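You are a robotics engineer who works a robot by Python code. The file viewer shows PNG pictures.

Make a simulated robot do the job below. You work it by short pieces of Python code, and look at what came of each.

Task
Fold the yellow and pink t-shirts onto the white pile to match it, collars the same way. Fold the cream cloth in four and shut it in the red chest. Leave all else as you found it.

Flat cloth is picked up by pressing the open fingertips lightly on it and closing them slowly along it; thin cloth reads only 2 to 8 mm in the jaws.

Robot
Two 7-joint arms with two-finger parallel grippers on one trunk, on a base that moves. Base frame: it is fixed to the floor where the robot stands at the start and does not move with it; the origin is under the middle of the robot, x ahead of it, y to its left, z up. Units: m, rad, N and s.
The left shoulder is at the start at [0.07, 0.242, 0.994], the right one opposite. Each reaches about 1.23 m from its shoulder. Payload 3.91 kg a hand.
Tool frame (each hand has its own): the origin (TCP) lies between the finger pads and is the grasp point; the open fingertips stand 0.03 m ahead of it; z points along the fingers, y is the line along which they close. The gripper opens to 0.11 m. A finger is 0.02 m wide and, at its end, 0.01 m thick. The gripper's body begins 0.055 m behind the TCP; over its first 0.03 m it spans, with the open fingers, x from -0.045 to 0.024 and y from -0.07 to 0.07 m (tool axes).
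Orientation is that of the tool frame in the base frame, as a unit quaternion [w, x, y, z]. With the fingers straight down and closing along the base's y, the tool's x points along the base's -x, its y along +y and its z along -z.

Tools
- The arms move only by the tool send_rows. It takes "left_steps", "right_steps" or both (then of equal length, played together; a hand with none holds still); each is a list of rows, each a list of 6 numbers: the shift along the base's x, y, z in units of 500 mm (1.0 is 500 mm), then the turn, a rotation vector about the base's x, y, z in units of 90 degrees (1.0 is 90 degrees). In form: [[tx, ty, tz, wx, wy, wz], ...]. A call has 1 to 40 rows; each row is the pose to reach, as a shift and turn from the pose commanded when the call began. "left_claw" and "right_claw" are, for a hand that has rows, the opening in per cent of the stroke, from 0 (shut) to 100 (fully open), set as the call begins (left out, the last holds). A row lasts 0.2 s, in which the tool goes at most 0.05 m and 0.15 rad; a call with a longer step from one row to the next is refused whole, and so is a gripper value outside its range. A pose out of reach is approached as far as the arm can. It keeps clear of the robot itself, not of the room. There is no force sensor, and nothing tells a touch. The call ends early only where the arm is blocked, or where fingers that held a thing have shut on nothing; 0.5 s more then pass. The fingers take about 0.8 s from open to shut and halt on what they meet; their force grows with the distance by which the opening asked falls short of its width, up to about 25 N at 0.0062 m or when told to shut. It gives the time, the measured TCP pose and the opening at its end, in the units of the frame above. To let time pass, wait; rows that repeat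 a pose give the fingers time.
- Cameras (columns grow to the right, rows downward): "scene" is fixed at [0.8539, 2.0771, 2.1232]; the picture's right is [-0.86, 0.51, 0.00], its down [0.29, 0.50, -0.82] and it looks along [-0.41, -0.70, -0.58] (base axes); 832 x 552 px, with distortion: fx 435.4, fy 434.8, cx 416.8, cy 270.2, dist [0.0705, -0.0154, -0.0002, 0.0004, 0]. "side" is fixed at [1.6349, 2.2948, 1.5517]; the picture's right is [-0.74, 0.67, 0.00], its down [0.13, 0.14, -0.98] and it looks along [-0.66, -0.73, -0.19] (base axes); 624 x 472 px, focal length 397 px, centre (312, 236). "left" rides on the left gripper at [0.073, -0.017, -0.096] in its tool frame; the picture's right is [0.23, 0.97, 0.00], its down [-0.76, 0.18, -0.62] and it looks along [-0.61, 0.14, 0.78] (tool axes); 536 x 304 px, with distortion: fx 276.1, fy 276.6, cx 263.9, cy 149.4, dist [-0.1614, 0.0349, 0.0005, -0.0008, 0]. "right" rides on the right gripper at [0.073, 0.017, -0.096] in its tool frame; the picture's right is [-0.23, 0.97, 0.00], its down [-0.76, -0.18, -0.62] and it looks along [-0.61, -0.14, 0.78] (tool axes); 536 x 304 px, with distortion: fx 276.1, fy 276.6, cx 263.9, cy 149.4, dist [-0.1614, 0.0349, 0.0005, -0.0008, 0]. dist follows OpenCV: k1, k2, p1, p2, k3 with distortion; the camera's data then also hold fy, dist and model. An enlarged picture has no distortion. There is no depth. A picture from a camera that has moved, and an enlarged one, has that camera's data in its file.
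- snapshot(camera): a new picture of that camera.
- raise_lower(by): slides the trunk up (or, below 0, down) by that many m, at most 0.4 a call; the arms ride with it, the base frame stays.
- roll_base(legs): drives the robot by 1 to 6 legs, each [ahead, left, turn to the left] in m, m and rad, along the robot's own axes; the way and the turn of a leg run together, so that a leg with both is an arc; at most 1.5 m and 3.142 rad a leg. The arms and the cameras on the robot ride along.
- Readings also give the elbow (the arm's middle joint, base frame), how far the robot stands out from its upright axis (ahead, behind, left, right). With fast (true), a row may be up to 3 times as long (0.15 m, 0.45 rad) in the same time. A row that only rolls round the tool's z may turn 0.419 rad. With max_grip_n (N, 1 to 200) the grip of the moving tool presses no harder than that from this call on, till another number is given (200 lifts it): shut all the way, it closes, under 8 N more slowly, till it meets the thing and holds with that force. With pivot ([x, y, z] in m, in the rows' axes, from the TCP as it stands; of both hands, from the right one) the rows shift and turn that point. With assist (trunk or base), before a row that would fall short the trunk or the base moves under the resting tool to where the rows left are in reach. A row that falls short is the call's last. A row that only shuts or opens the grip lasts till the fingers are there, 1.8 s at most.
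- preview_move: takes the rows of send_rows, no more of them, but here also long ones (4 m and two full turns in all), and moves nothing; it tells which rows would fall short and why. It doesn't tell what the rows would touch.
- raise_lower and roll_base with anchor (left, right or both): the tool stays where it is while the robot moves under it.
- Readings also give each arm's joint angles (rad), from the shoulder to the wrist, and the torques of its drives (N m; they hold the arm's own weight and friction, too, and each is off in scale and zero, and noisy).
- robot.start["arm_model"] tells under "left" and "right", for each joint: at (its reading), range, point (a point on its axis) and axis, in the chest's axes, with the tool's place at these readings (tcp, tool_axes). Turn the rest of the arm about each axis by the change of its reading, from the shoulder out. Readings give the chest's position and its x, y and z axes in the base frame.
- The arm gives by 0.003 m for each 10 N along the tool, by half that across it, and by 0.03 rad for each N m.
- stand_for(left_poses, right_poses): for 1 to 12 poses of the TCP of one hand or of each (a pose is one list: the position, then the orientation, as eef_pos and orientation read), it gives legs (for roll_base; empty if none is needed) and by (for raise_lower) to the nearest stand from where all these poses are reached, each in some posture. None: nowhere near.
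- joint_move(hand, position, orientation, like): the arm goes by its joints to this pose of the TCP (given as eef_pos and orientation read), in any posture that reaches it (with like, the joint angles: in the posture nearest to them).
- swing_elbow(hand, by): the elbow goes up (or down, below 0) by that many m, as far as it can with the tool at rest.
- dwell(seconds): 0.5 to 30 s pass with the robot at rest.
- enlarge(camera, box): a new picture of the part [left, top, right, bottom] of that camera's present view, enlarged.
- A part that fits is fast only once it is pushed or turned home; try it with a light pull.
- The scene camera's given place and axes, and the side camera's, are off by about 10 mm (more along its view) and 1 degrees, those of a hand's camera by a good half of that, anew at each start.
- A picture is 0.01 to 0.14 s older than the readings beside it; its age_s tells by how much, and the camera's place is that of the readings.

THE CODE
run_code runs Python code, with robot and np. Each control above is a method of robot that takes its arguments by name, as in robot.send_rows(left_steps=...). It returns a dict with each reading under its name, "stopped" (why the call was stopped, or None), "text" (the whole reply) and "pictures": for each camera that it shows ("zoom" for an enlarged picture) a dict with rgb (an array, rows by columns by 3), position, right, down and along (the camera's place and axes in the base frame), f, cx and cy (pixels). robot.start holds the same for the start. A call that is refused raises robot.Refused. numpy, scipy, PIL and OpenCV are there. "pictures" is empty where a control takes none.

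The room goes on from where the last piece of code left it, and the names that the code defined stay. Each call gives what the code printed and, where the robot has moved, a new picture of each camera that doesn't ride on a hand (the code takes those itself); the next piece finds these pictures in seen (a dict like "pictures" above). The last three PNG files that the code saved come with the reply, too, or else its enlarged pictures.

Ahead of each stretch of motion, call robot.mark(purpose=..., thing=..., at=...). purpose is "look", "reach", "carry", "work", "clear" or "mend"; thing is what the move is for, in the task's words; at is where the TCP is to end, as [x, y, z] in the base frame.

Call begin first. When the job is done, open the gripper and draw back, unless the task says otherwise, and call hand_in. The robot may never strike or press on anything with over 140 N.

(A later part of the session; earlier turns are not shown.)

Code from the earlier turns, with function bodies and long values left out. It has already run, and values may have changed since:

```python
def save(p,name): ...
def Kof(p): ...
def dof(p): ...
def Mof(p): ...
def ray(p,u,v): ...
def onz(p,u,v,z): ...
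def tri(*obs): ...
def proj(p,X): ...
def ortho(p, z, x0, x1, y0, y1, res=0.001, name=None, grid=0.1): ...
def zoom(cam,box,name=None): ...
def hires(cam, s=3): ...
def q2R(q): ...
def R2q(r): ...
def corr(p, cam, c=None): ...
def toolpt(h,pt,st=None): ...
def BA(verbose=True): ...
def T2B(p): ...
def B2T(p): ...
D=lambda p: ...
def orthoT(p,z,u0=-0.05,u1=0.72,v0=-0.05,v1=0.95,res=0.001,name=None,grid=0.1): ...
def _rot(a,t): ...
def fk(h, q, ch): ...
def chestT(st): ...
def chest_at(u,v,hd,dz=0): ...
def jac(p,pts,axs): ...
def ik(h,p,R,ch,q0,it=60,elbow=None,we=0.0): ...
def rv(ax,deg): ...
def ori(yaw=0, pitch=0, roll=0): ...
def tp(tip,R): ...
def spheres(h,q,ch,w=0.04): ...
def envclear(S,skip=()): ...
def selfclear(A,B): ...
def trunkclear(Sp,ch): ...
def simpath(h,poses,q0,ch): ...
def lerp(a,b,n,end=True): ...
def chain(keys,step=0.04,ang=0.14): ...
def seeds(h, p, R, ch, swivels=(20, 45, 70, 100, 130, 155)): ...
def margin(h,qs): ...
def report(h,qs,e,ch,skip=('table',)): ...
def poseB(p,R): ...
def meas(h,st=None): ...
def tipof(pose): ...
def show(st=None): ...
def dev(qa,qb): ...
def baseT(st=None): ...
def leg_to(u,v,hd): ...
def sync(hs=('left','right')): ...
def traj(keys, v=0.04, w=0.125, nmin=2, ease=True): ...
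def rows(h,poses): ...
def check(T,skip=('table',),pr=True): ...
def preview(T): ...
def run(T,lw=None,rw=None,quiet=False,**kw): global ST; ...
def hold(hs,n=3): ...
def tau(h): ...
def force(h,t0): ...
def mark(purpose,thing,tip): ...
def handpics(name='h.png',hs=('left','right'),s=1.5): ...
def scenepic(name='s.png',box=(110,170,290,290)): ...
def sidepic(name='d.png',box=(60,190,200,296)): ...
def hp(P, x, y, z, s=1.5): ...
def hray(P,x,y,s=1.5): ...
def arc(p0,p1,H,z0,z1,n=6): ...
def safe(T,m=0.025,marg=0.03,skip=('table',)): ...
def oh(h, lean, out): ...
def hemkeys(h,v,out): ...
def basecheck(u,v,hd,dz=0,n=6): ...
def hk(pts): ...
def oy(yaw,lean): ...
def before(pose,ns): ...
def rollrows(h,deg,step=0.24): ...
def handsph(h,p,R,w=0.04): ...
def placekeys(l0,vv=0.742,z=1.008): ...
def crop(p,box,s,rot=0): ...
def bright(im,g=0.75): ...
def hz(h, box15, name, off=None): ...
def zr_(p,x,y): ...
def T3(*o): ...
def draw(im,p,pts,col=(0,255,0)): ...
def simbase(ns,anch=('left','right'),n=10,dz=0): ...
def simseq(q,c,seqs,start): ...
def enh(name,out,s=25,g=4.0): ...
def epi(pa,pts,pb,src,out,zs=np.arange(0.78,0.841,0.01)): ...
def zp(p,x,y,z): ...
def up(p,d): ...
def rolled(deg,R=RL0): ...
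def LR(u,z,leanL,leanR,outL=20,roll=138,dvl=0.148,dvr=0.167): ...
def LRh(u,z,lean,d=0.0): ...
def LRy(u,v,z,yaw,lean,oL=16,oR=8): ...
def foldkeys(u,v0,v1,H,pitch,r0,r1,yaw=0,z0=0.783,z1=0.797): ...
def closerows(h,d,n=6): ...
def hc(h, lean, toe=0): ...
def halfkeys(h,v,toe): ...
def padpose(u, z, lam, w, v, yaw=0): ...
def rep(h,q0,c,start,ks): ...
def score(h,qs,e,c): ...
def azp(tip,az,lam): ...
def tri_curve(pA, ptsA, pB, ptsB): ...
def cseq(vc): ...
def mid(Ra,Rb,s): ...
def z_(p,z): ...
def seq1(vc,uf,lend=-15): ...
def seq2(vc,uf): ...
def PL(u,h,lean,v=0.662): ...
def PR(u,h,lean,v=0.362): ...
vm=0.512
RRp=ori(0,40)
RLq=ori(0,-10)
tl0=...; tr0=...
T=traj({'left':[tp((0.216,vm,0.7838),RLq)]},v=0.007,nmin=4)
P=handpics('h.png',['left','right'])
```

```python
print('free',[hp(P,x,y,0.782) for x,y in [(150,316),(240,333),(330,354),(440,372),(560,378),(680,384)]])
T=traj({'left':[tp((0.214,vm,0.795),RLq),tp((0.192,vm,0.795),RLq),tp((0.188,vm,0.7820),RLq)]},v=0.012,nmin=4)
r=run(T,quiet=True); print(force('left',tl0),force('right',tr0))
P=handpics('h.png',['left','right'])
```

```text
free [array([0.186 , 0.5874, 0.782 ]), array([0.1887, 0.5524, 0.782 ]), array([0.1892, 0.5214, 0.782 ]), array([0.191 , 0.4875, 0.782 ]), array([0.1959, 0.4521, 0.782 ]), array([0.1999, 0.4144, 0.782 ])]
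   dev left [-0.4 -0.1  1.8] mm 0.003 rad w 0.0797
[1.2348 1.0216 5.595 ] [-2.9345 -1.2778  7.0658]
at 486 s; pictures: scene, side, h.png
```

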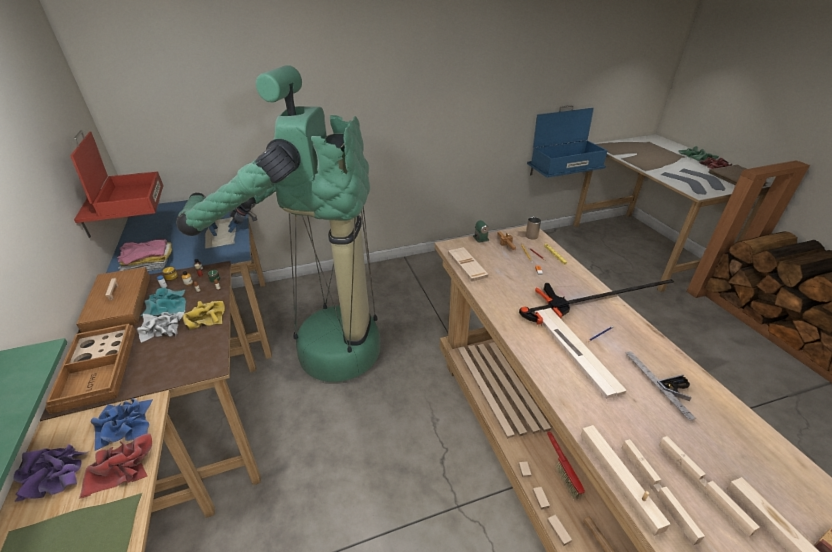

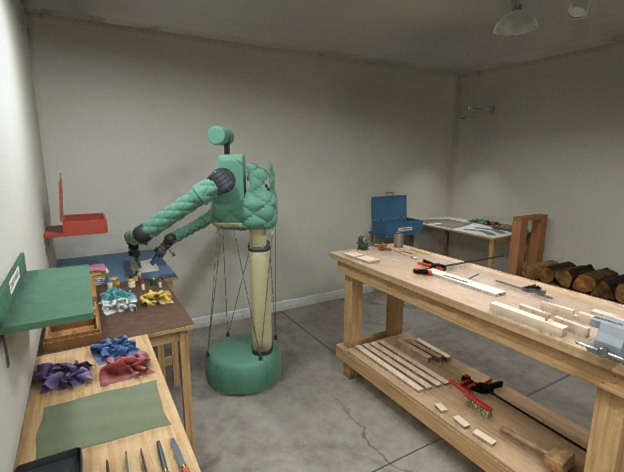

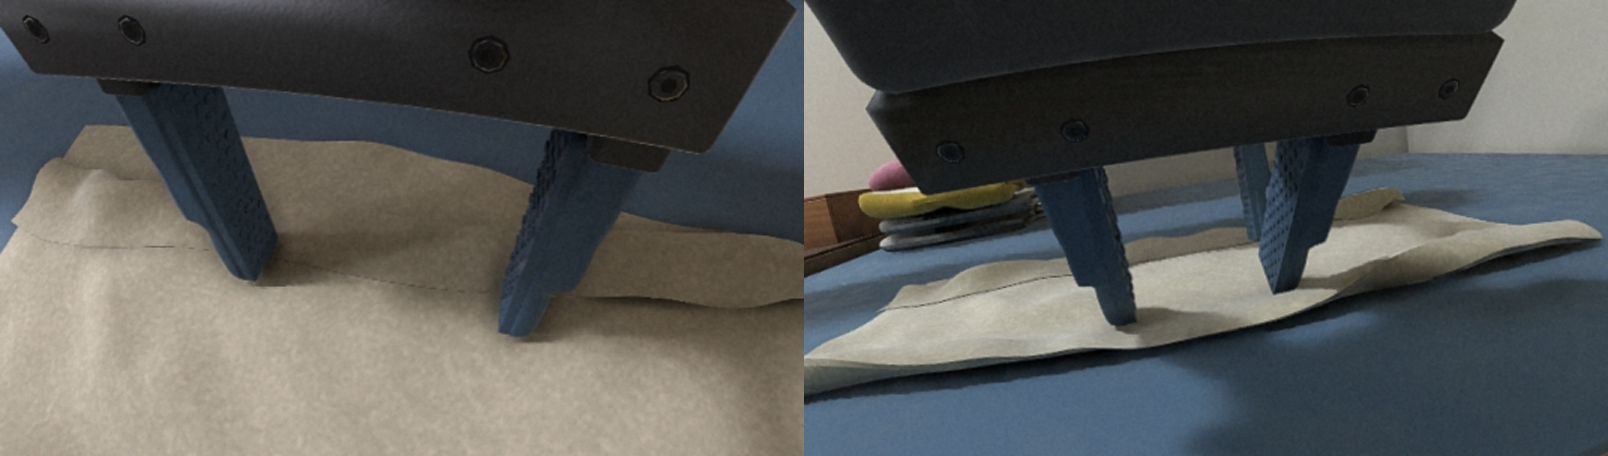

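```python
T=traj({'left':[tp((0.190,vm,0.7826),RLq),tp((0.214,vm,0.7824),RLq)]},v=0.006,nmin=4)
r=run(T,quiet=True); print(force('left',tl0),force('right',tr0))
P=handpics('h.png',['left','right'])
pz=scenepic('s.png',(190,205,260,256))
```

```text
dev left [-1.  -0.2  1.3] mm 0.003 rad w 0.0797
[-2.8137  2.0228  4.6925] [-0.546  -0.46    5.2656]
at 488 s; pictures: scene, side, h.png, s.png
```

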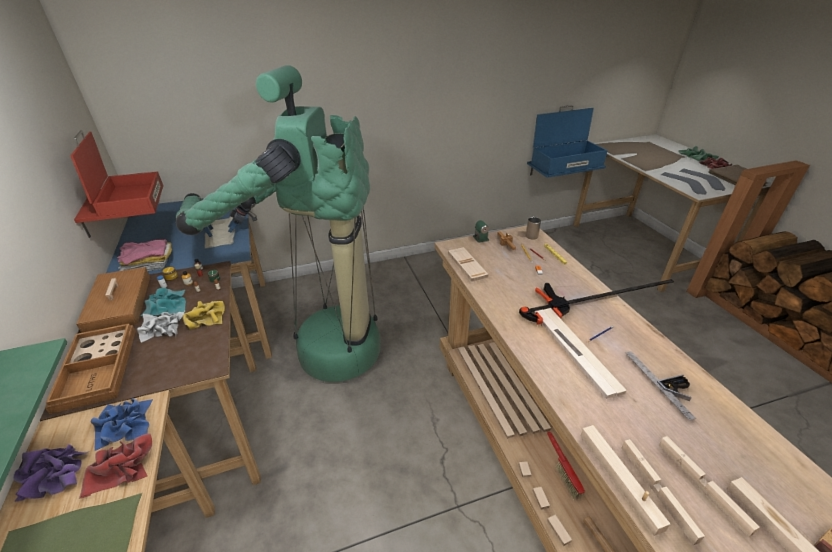

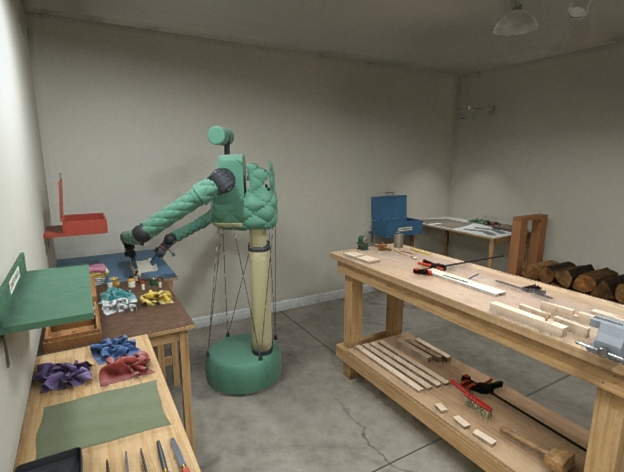

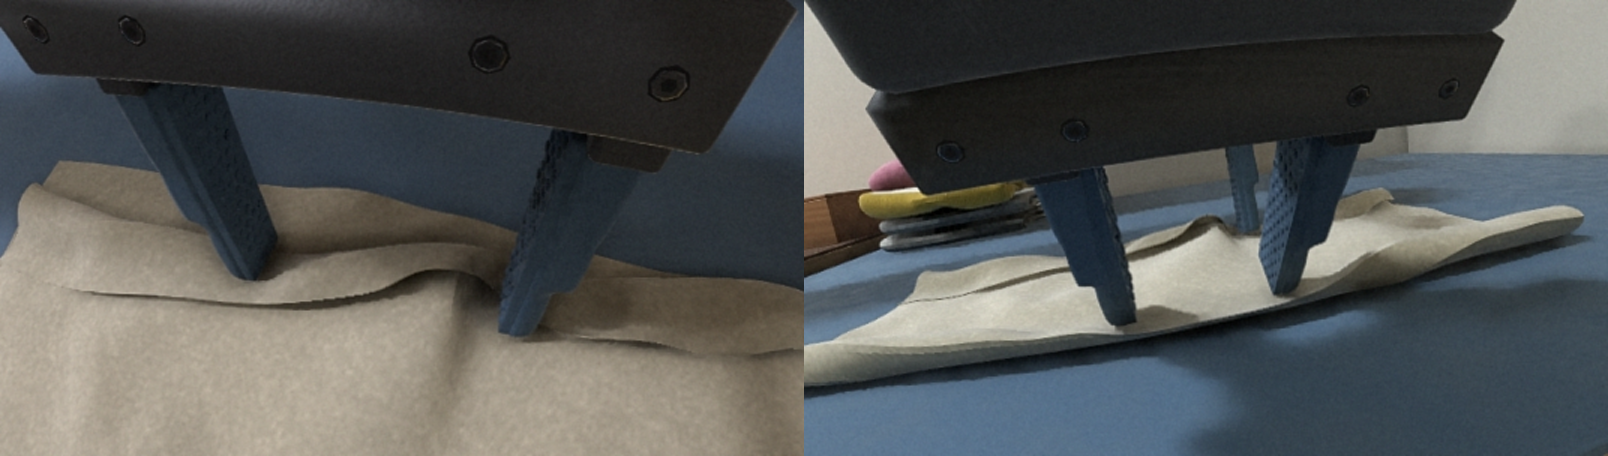

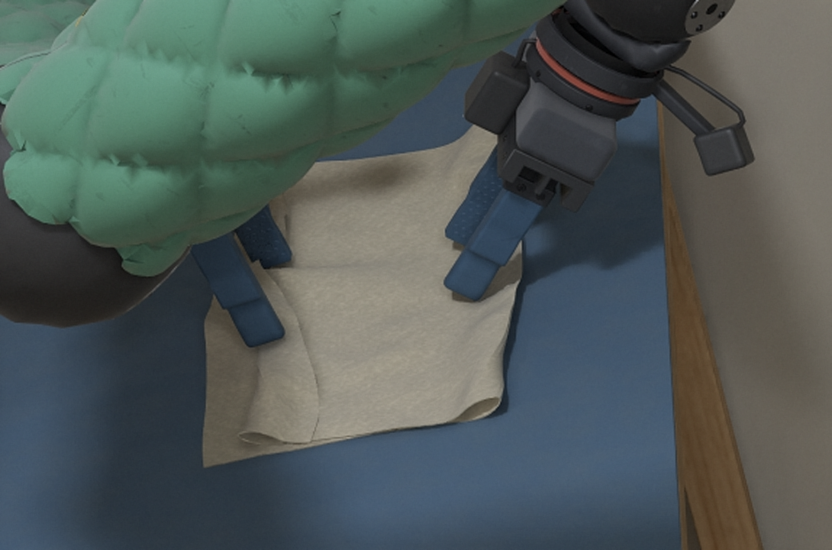

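```python
T=traj({'left':[tp((0.242,vm,0.7826),RLq)]},v=0.006,nmin=4)
r=run(T,quiet=True); print(force('left',tl0),force('right',tr0))
P=handpics('h.png',['left','right'])
pz=scenepic('s.png',(190,205,260,256))
```

```text
dev left [-0.1 -0.4  0.1] mm 0.005 rad w 0.0797
[-1.0781  1.061   0.5555] [-0.9782 -1.0054  6.2439]
at 490 s; pictures: scene, side, h.png, s.png
```

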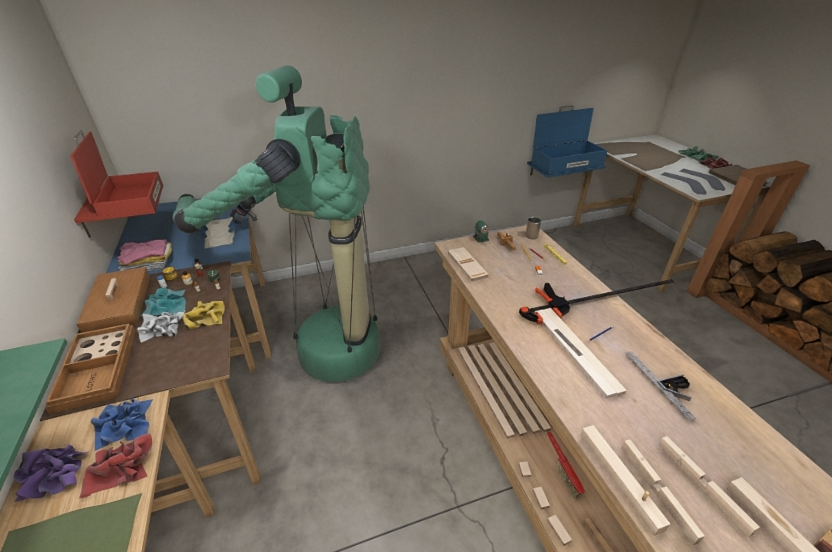

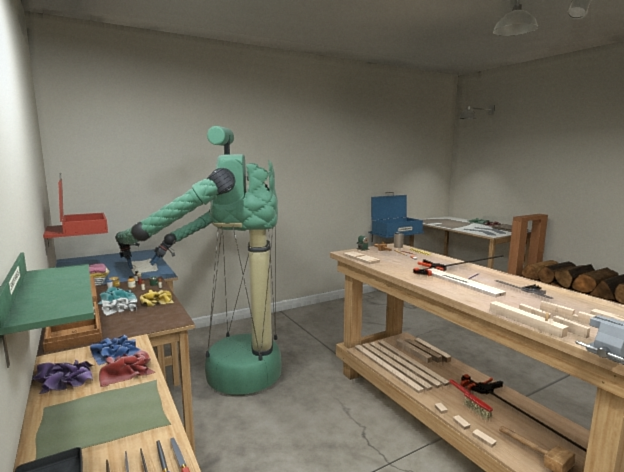

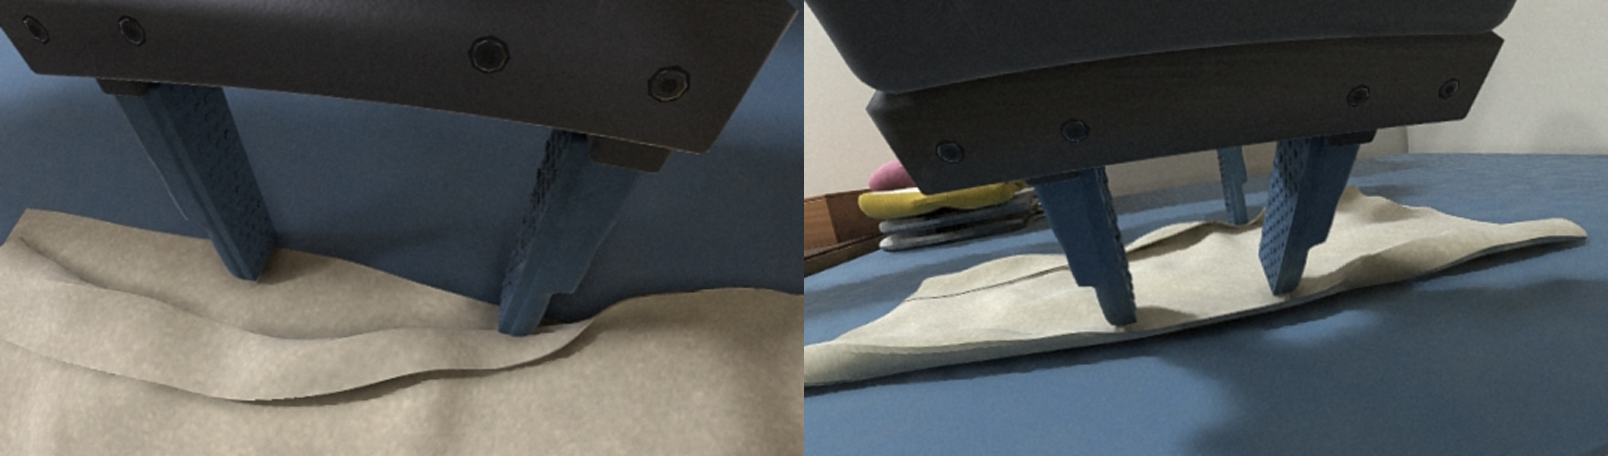

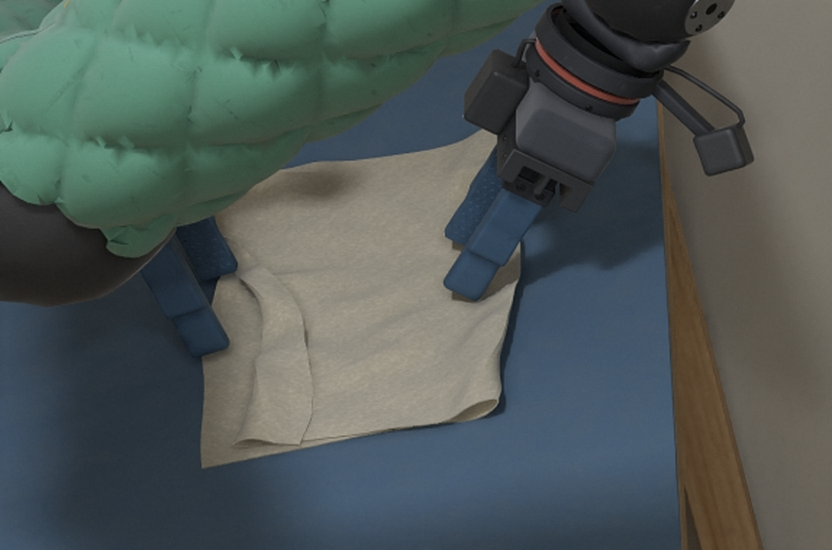

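```python
print('free',[hp(P,x,y,0.784) for x,y in [(0,342),(130,375),(250,401),(340,391),(450,368),(540,356),(585,322),(640,295),(800,293)]])
print('apex',[hp(P,x,y,0.787) for x,y in [(20,240),(130,287),(250,333),(380,329),(480,328)]])
print('far',[hp(P,x,y,0.779) for x,y in [(27,209),(310,252),(495,302)]])
RLz=ori(0,-6)
T=traj({'left':[tp((0.244,0.505,0.803),RLq),tp((0.228,0.455,0.806),RLz),tp((0.214,0.425,0.797),RLz),tp((0.213,0.430,0.7855),RLz)]},v=0.02,nmin=4)
if safe(T,m=0.015):
    r=run({'left':T['left'][:2]},quiet=True)
    r=run({'left':T['left'][2:]},lw=0.0,quiet=True)
    P=handpics('h.png',['left','right'])
```

```text
free [array([0.1865, 0.6422, 0.784 ]), array([0.1918, 0.5823, 0.784 ]), array([0.1957, 0.5395, 0.784 ]), array([0.2051, 0.5141, 0.784 ]), array([0.2183, 0.4845, 0.784 ]), array([0.2267, 0.459 , 0.784 ]), array([0.2396, 0.4461, 0.784 ]), array([0.2516, 0.4283, 0.784 ]), array([0.2623, 0.3688, 0.784 ])]
apex [array([0.2242, 0.6589, 0.787 ]), array([0.2187, 0.5951, 0.787 ]), array([0.2146, 0.5455, 0.787 ]), array([0.2247, 0.5067, 0.787 ]), array([0.2309, 0.4779, 0.787 ])]
far [array([0.2407, 0.6784, 0.779 ]), array([0.248, 0.539, 0.779]), array([0.2428, 0.4738, 0.779 ])]
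left 9 rows err 0.000 marg 0.36 j2 shelf 0.056 pile 0.136 trunk 0.16 elbow v 0.91..0.99 z 1.12..1.14 q [ 1.04 -0.03 -1.5   1.02  1.17 -1.38  1.49] handtable 0.049
arms apart 0.090 at row 8
   dev left [-1.  -0.1  0.1] mm 0.006 rad w 0.0797
   dev left [-1.1 -0.4 -0.1] mm 0.007 rad w 0.0
at 492 s; pictures: scene, side, h.png
```

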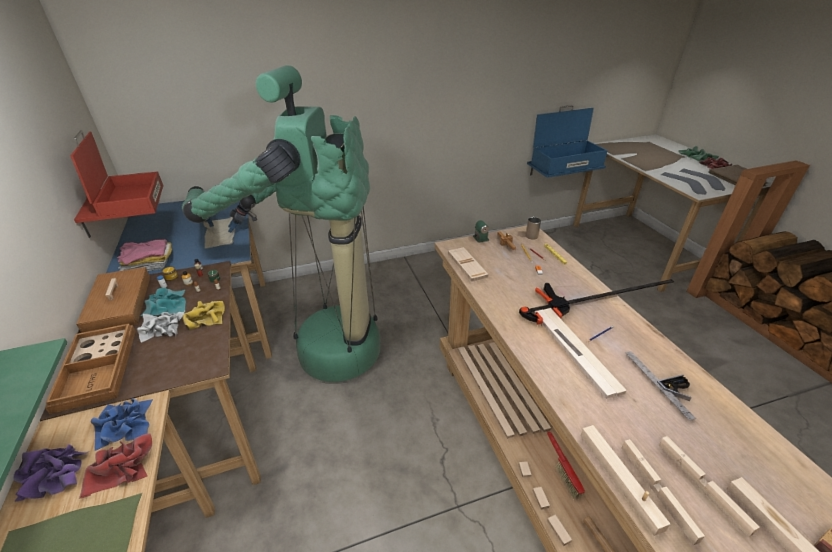

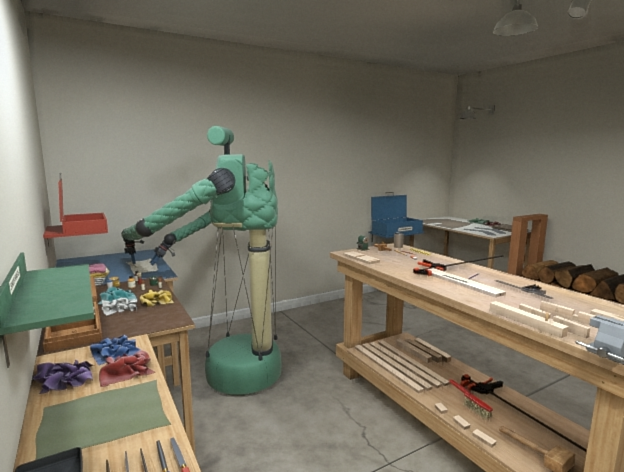

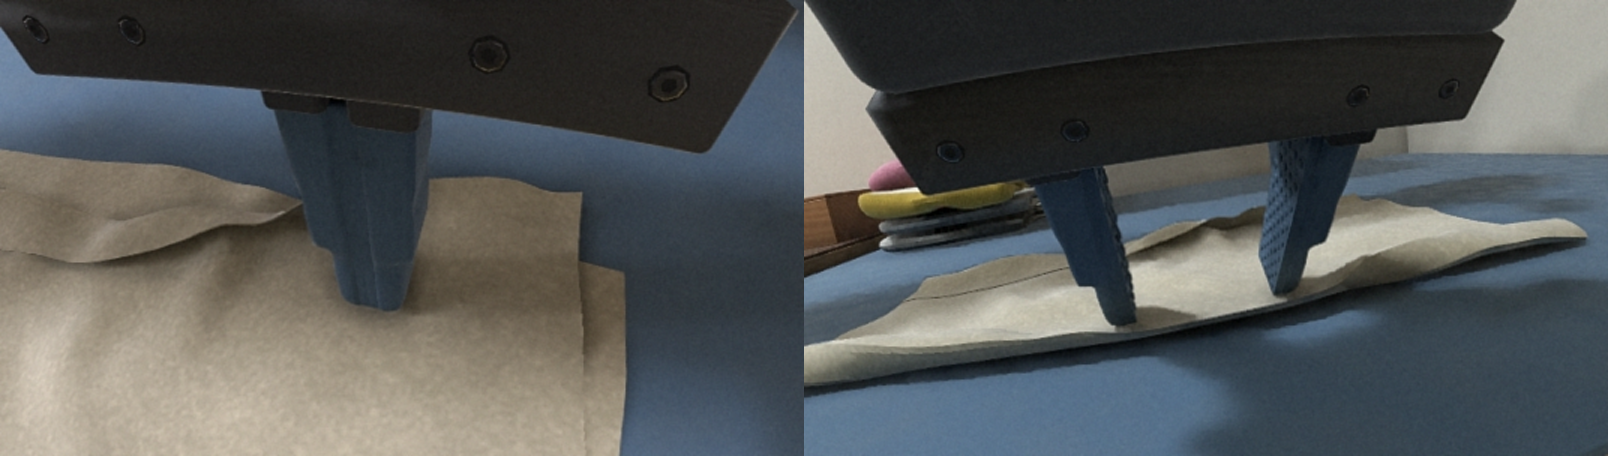

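```python
print('corners',hp(P,581,193,0.781),hp(P,625,272,0.779))
T=traj({'left':[tp((0.222,0.47,0.785),RLz),tp((0.222,0.54,0.785),RLz)]},v=0.012,nmin=4)
if safe(T,m=0.015):
    r=run(T,quiet=True); print(force('left',tl0),force('right',tr0))
    P=handpics('h.png',['left','right'])
    pz=scenepic('s.png',(190,205,260,256))
```

```text
corners [0.2647 0.3634 0.781 ] [0.2341 0.347  0.779 ]
left 12 rows err 0.000 marg 0.38 j2 shelf 0.088 pile 0.135 trunk 0.16 elbow v 0.92..1.03 z 1.12..1.13 q [ 1.01  0.2  -1.5   1.32  1.15 -1.39  1.56] handtable 0.049
arms apart 0.059 at row 8
   dev left [-0.4  0.3 -0. ] mm 0.007 rad w 0.0
[-0.2619  0.0378  0.3588] [-0.3489 -0.4309  6.8712]
at 495 s; pictures: scene, side, h.png, s.png
```

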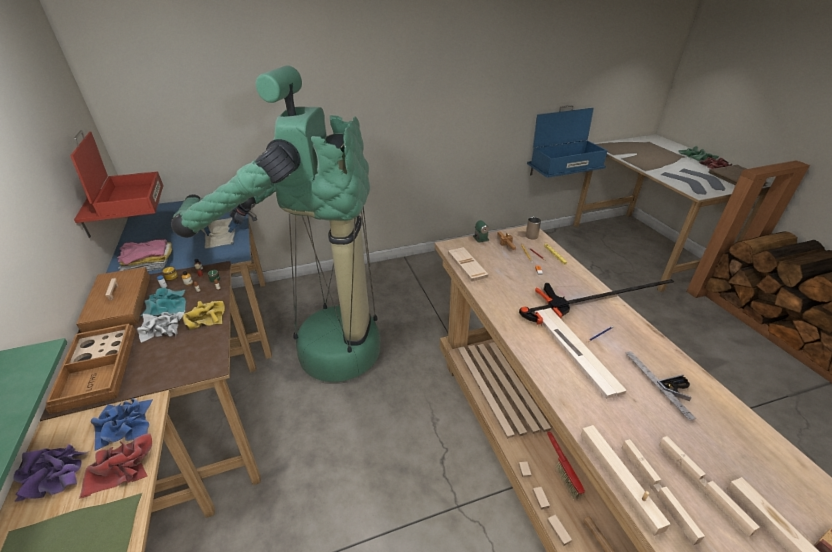

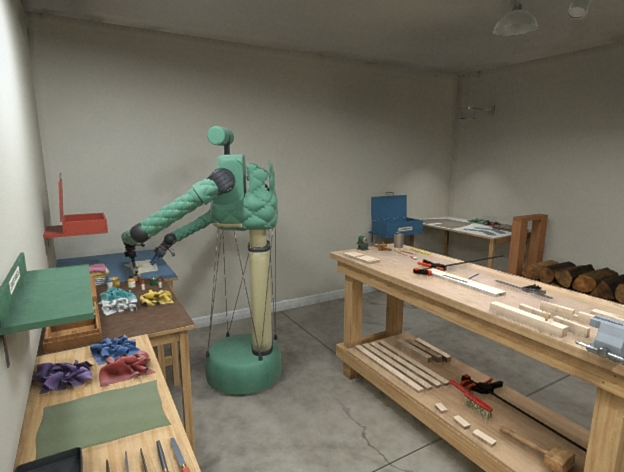

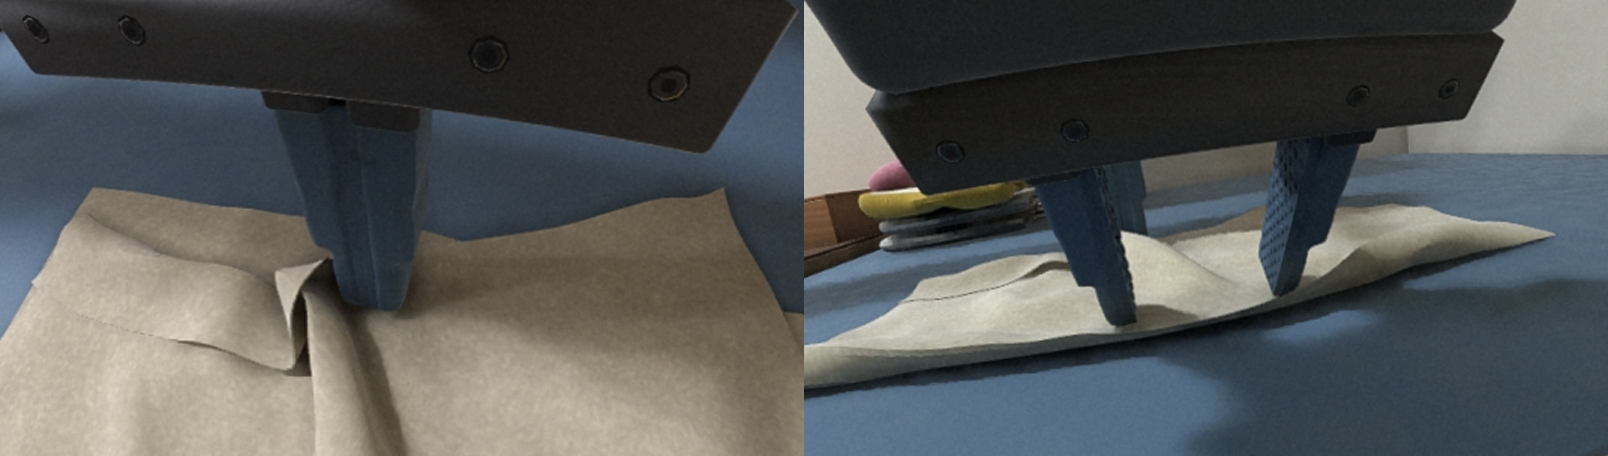

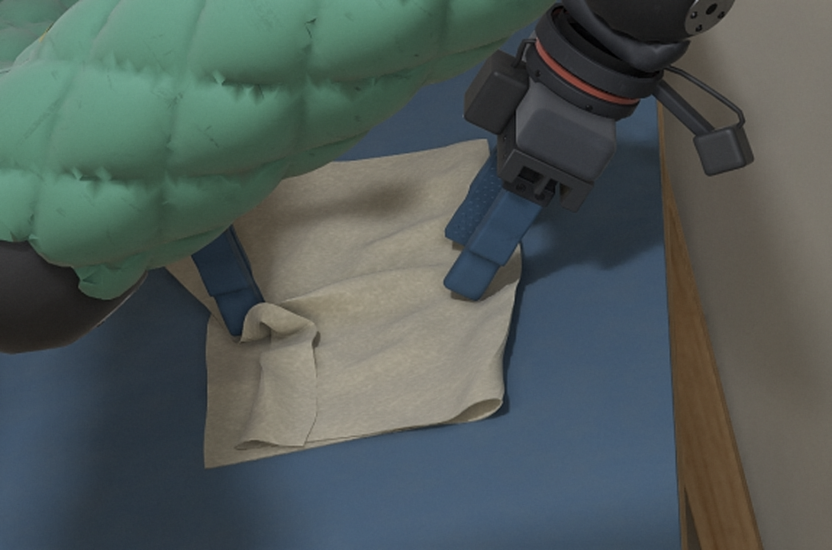

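```python
print('top right corner',hp(P,724,187,0.781),'bottom right',hp(P,803,314,0.779),hp(P,785,312,0.78))
print('top edge',hp(P,650,200,0.781),hp(P,560,228,0.781),hp(P,460,241,0.781))
print('fold right end',hp(P,1553,234,0.781),'FL',hp(P,93,187,0.779))
pl=hz('left',(150,190,470,420),'z1.png')
pz=scenepic('s.png',(195,215,245,250))
psd=sidepic('d.png',(125,250,170,284))
```

```text
top right corner [0.2909 0.4119 0.781 ] bottom right [0.2386 0.3895 0.779 ] [0.2376 0.3977 0.78  ]
top edge [0.2765 0.4463 0.781 ] [0.2558 0.4821 0.781 ] [0.2432 0.517  0.781 ]
fold right end [0.0962 0.3507 0.781 ] FL [0.2392 0.6803 0.779 ]
at 495 s; pictures: z1.png, s.png, d.png
```

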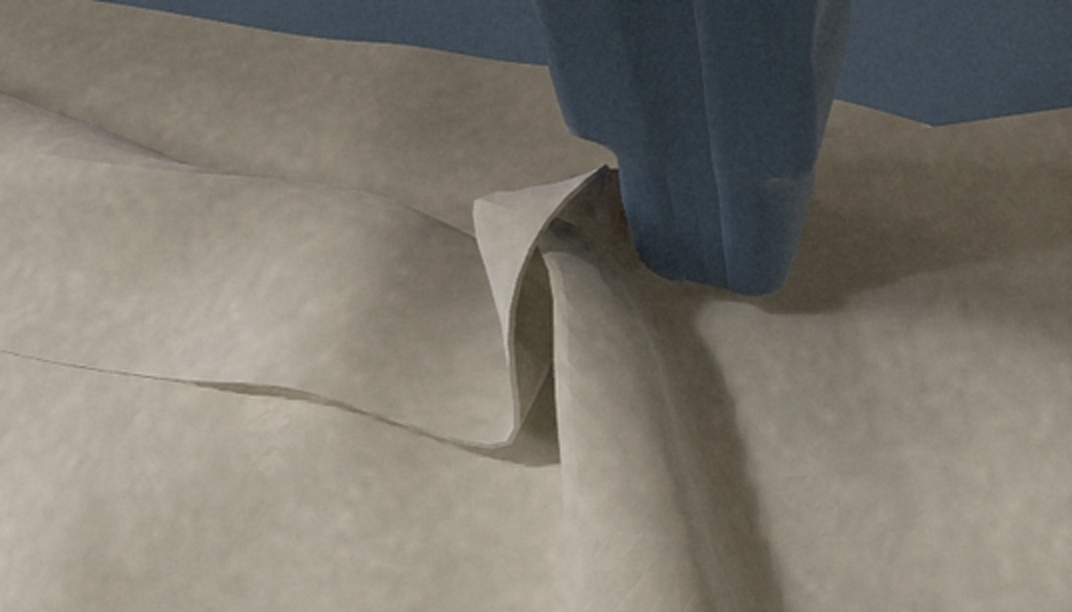

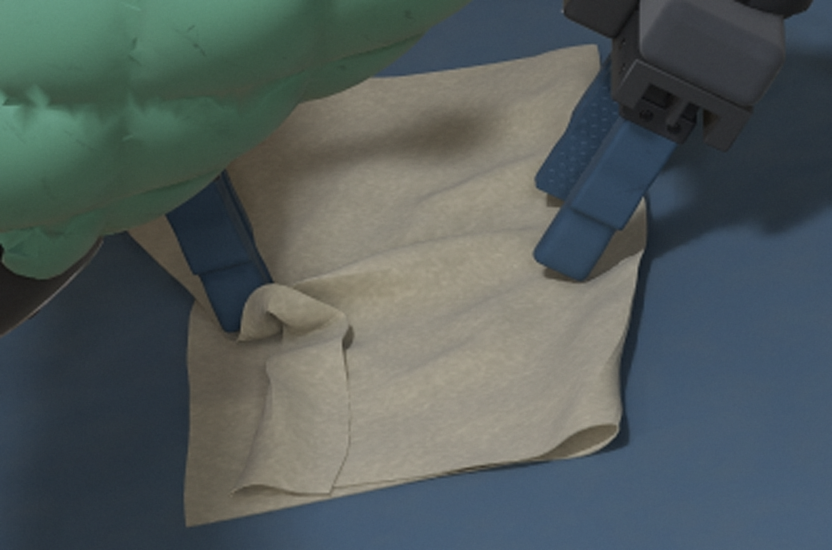

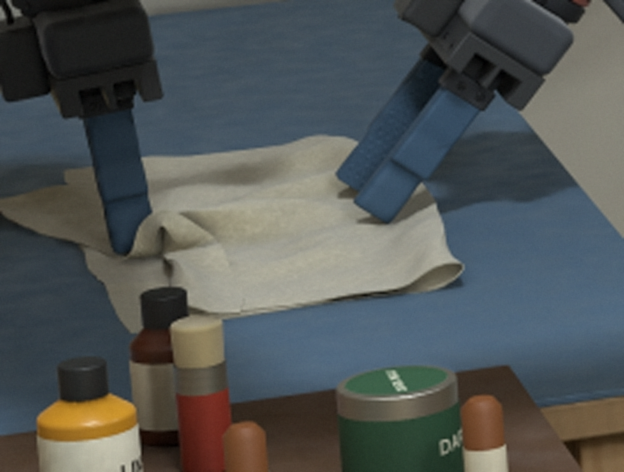

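```python
mark('mend','cream cloth',(0.188,0.648,0.7825))
va=0.632
KL=[tp((0.228,0.532,0.792),RLz),tp((0.228,0.545,0.822),RLq),tp((0.200,0.640,0.818),RLq),tp((0.190,0.648,0.797),RLq)]
KR=[tp((0.108,vm,0.790),RRp),tp((0.100,vm+0.012,0.806),RRp),tp((0.104,va-0.008,0.808),RRp),tp((0.112,va,0.797),RRp)]
T=traj({'left':KL,'right':KR},v=0.022,nmin=4)
if safe(T,m=0.015):
    r=run(T,quiet=True)
    P=handpics('h.png',['left','right'])
    pz=scenepic('s.png',(190,205,260,256))
    tl0=tau('left'); tr0=tau('right')
```

```text
left 10 rows err 0.000 marg 0.57 j6 shelf 0.063 pile 0.107 trunk 0.19 elbow v 1.02..1.14 z 1.11..1.13 q [ 0.97  0.4  -1.5   1.59  1.18 -1.41  1.61] handtable 0.054
right 10 rows err 0.000 marg 0.40 j4 rwall 0.200 brown 0.213 trunk 0.22 elbow v 0.26..0.32 z 1.03..1.10 q [ 0.41  0.78 -1.17  2.08  0.13 -1.02  0.91] handtable 0.040
arms apart 0.045 at row 9
   dev left [-1.3 -0.3  0.2] mm 0.007 rad w 0.0
   dev right [-1.1 -0.   1.2] mm 0.002 rad w 0.0497
at 498 s; pictures: scene, side, h.png, s.png
```

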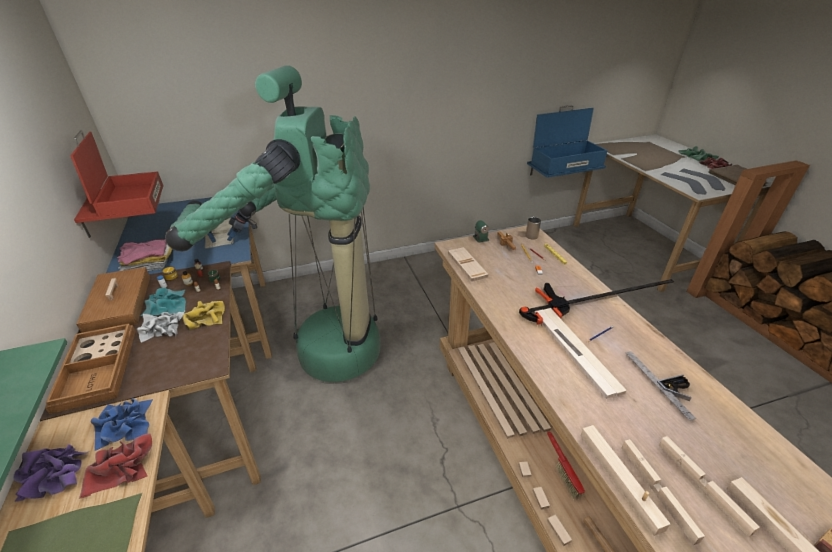

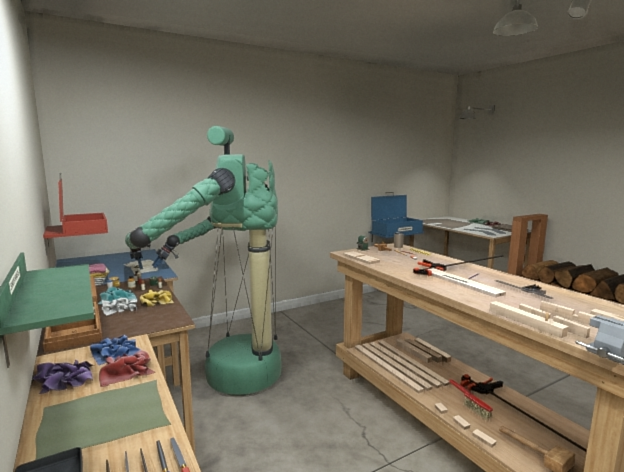

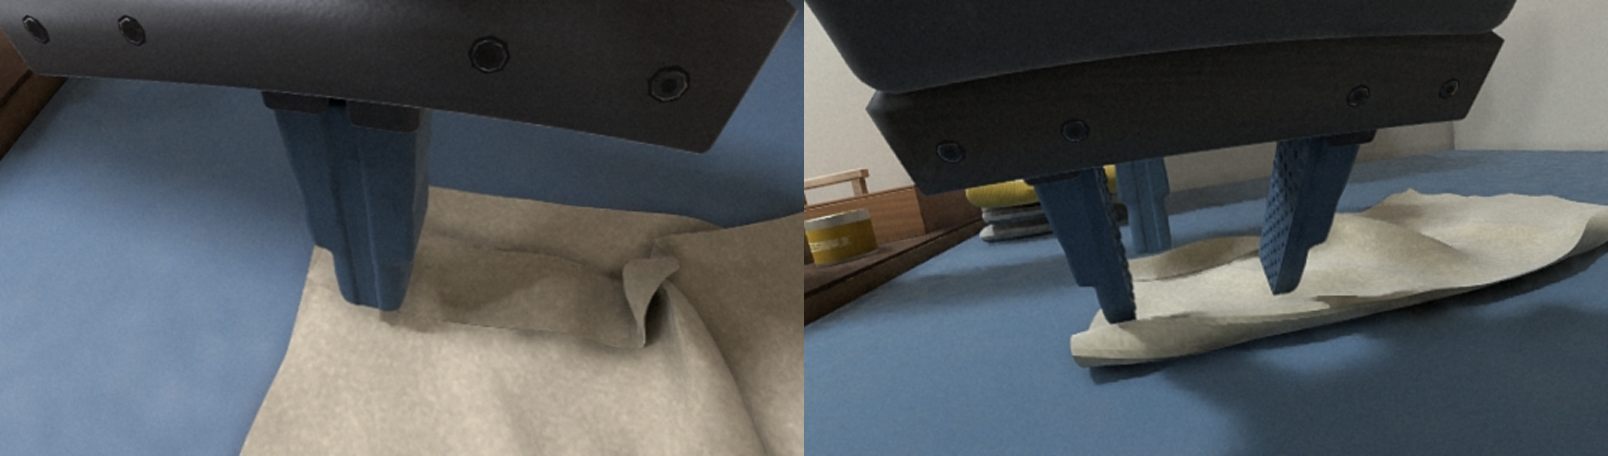

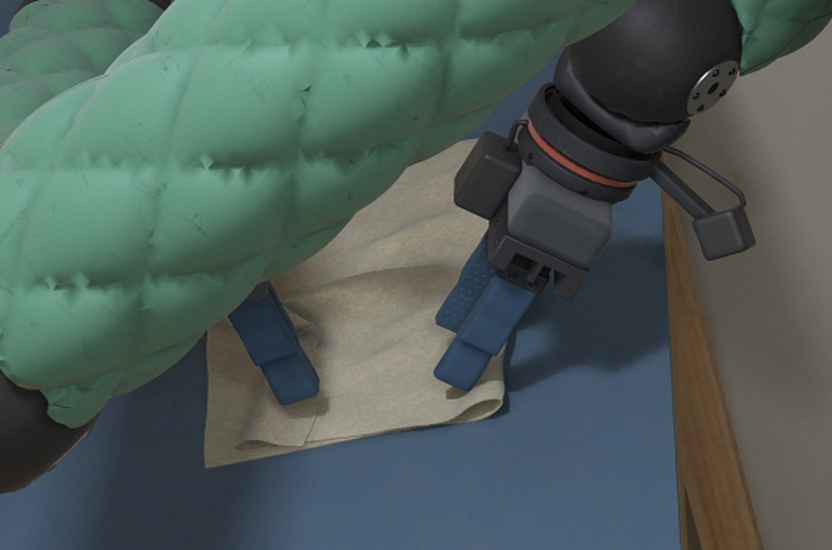

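```python
print('free',[hp(P,x,y,0.783) for x,y in [(440,321),(540,332),(640,346)]])
T=traj({'right':[tp((0.119,va,0.790),RRp),tp((0.120,va,0.7835),RRp)],'left':[tp((0.189,0.648,0.790),RLq),tp((0.188,0.648,0.7826),RLq)]},v=0.01,nmin=4)
if safe(T,m=0.015):
    r=run(T,quiet=True); print(force('left',tl0),force('right',tr0))
    T=traj({'left':[tp((0.218,0.650,0.7823),RLq)]},v=0.007,nmin=4)
    r=run(T,quiet=True); print(force('left',tl0),force('right',tr0))
    P=handpics('h.png',['left','right'])
    pz=scenepic('s.png',(190,205,260,256))
```

```text
free [array([0.1829, 0.6265, 0.783 ]), array([0.1855, 0.5925, 0.783 ]), array([0.1865, 0.5575, 0.783 ])]
left 4 rows err 0.000 marg 0.59 j6 shelf 0.095 pile 0.124 trunk 0.21 elbow v 1.14..1.14 z 1.10..1.11 q [ 0.95  0.39 -1.5   1.57  1.17 -1.4   1.6 ] handtable 0.046
right 4 rows err 0.000 marg 0.44 j4 brown 0.205 bottles 0.228 trunk 0.22 elbow v 0.32..0.32 z 1.03..1.03 q [ 0.41  0.76 -1.17  2.04  0.12 -1.    0.91] handtable 0.035
arms apart 0.035 at row 3
   dev right [-1.  -0.1  4.2] mm 0.007 rad w 0.0499
   dev left [-0.6 -0.5  1.2] mm 0.005 rad w 0.0
[1.9202 0.9207 3.9791] [-1.7218 -0.7803  9.1157]
   dev left [-1.7 -0.5  1.6] mm 0.003 rad w 0.0
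[-1.5461 -0.8662  3.516 ] [-2.0737 -0.7242  9.4455]
at 501 s; pictures: scene, side, h.png, s.png
```

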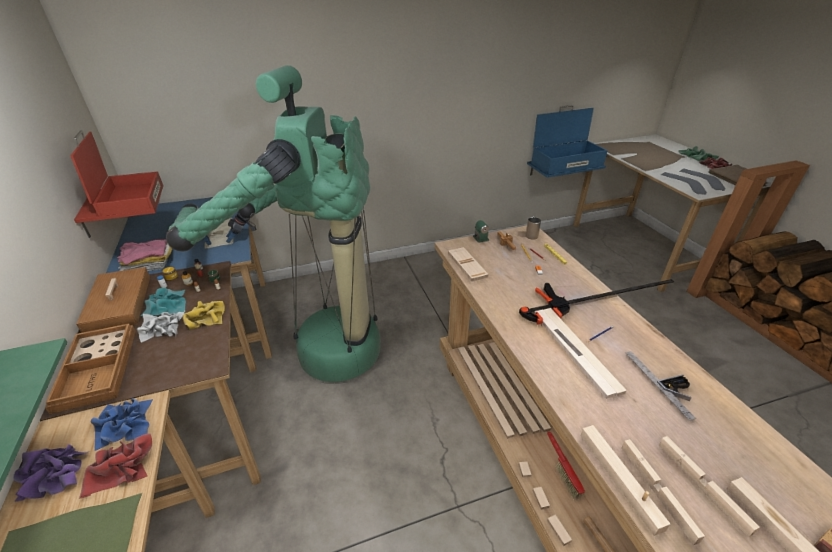

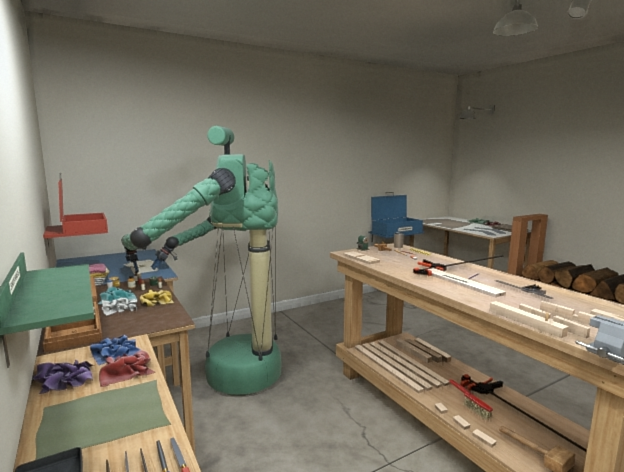

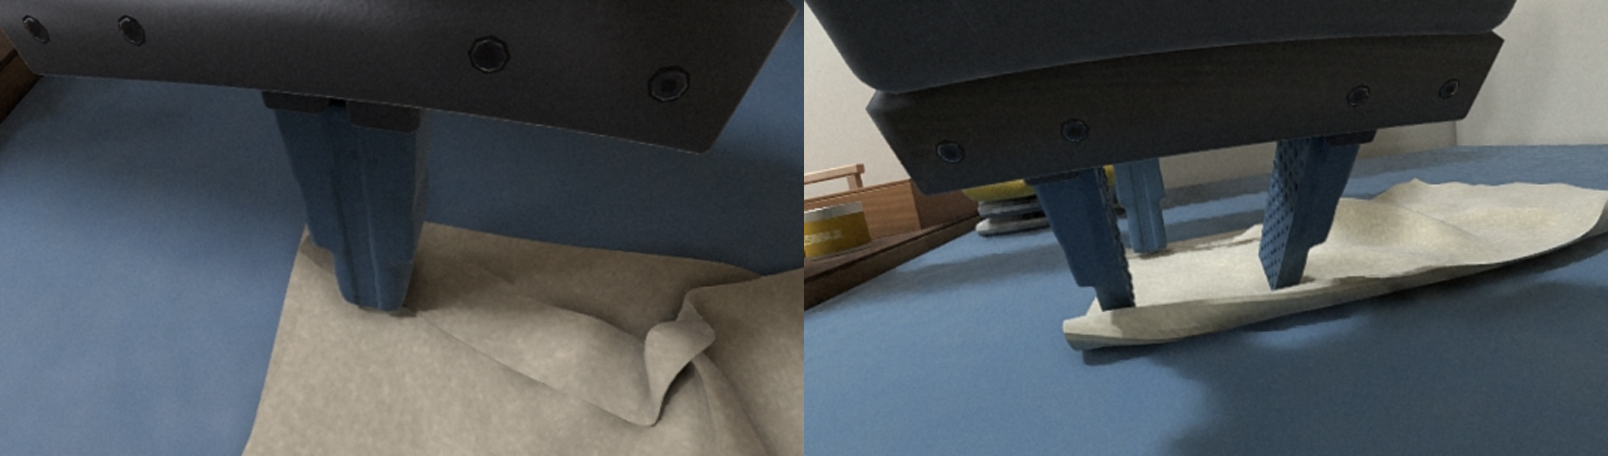

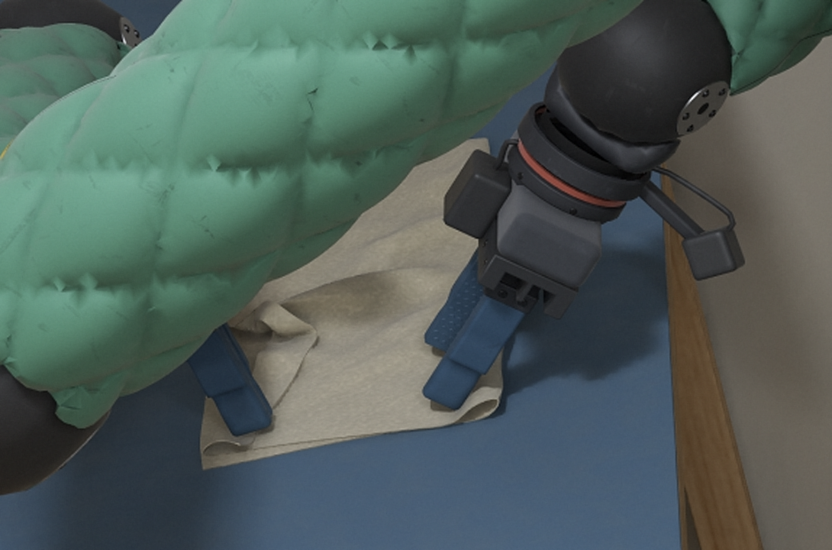

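```python
T=traj({'left':[tp((0.240,0.655,0.7819),RLq),tp((0.254,0.657,0.7817),RLq),tp((0.262,0.657,0.786),RLq),tp((0.268,0.655,0.81),ori(0,-3))]},v=0.008,nmin=4)
if safe(T,m=0.015):
    r=run(T,quiet=True); print(force('left',tl0),force('right',tr0))
    P=handpics('h.png',['left','right'])
    pz=scenepic('s.png',(190,205,260,256))
```

```text
left 11 rows err 0.000 marg 0.60 j6 shelf 0.049 pile 0.051 trunk 0.21 elbow v 1.14..1.15 z 1.11..1.13 q [ 1.01  0.41 -1.49  1.53  1.12 -1.41  1.55] handtable 0.045
arms apart 0.062 at row 0
   dev left [-0.2 -0.2  0.4] mm 0.004 rad w 0.0
[-1.992   2.69    0.0505] [ 0.4254 -0.3564  8.2951]
at 503 s; pictures: scene, side, h.png, s.png
```

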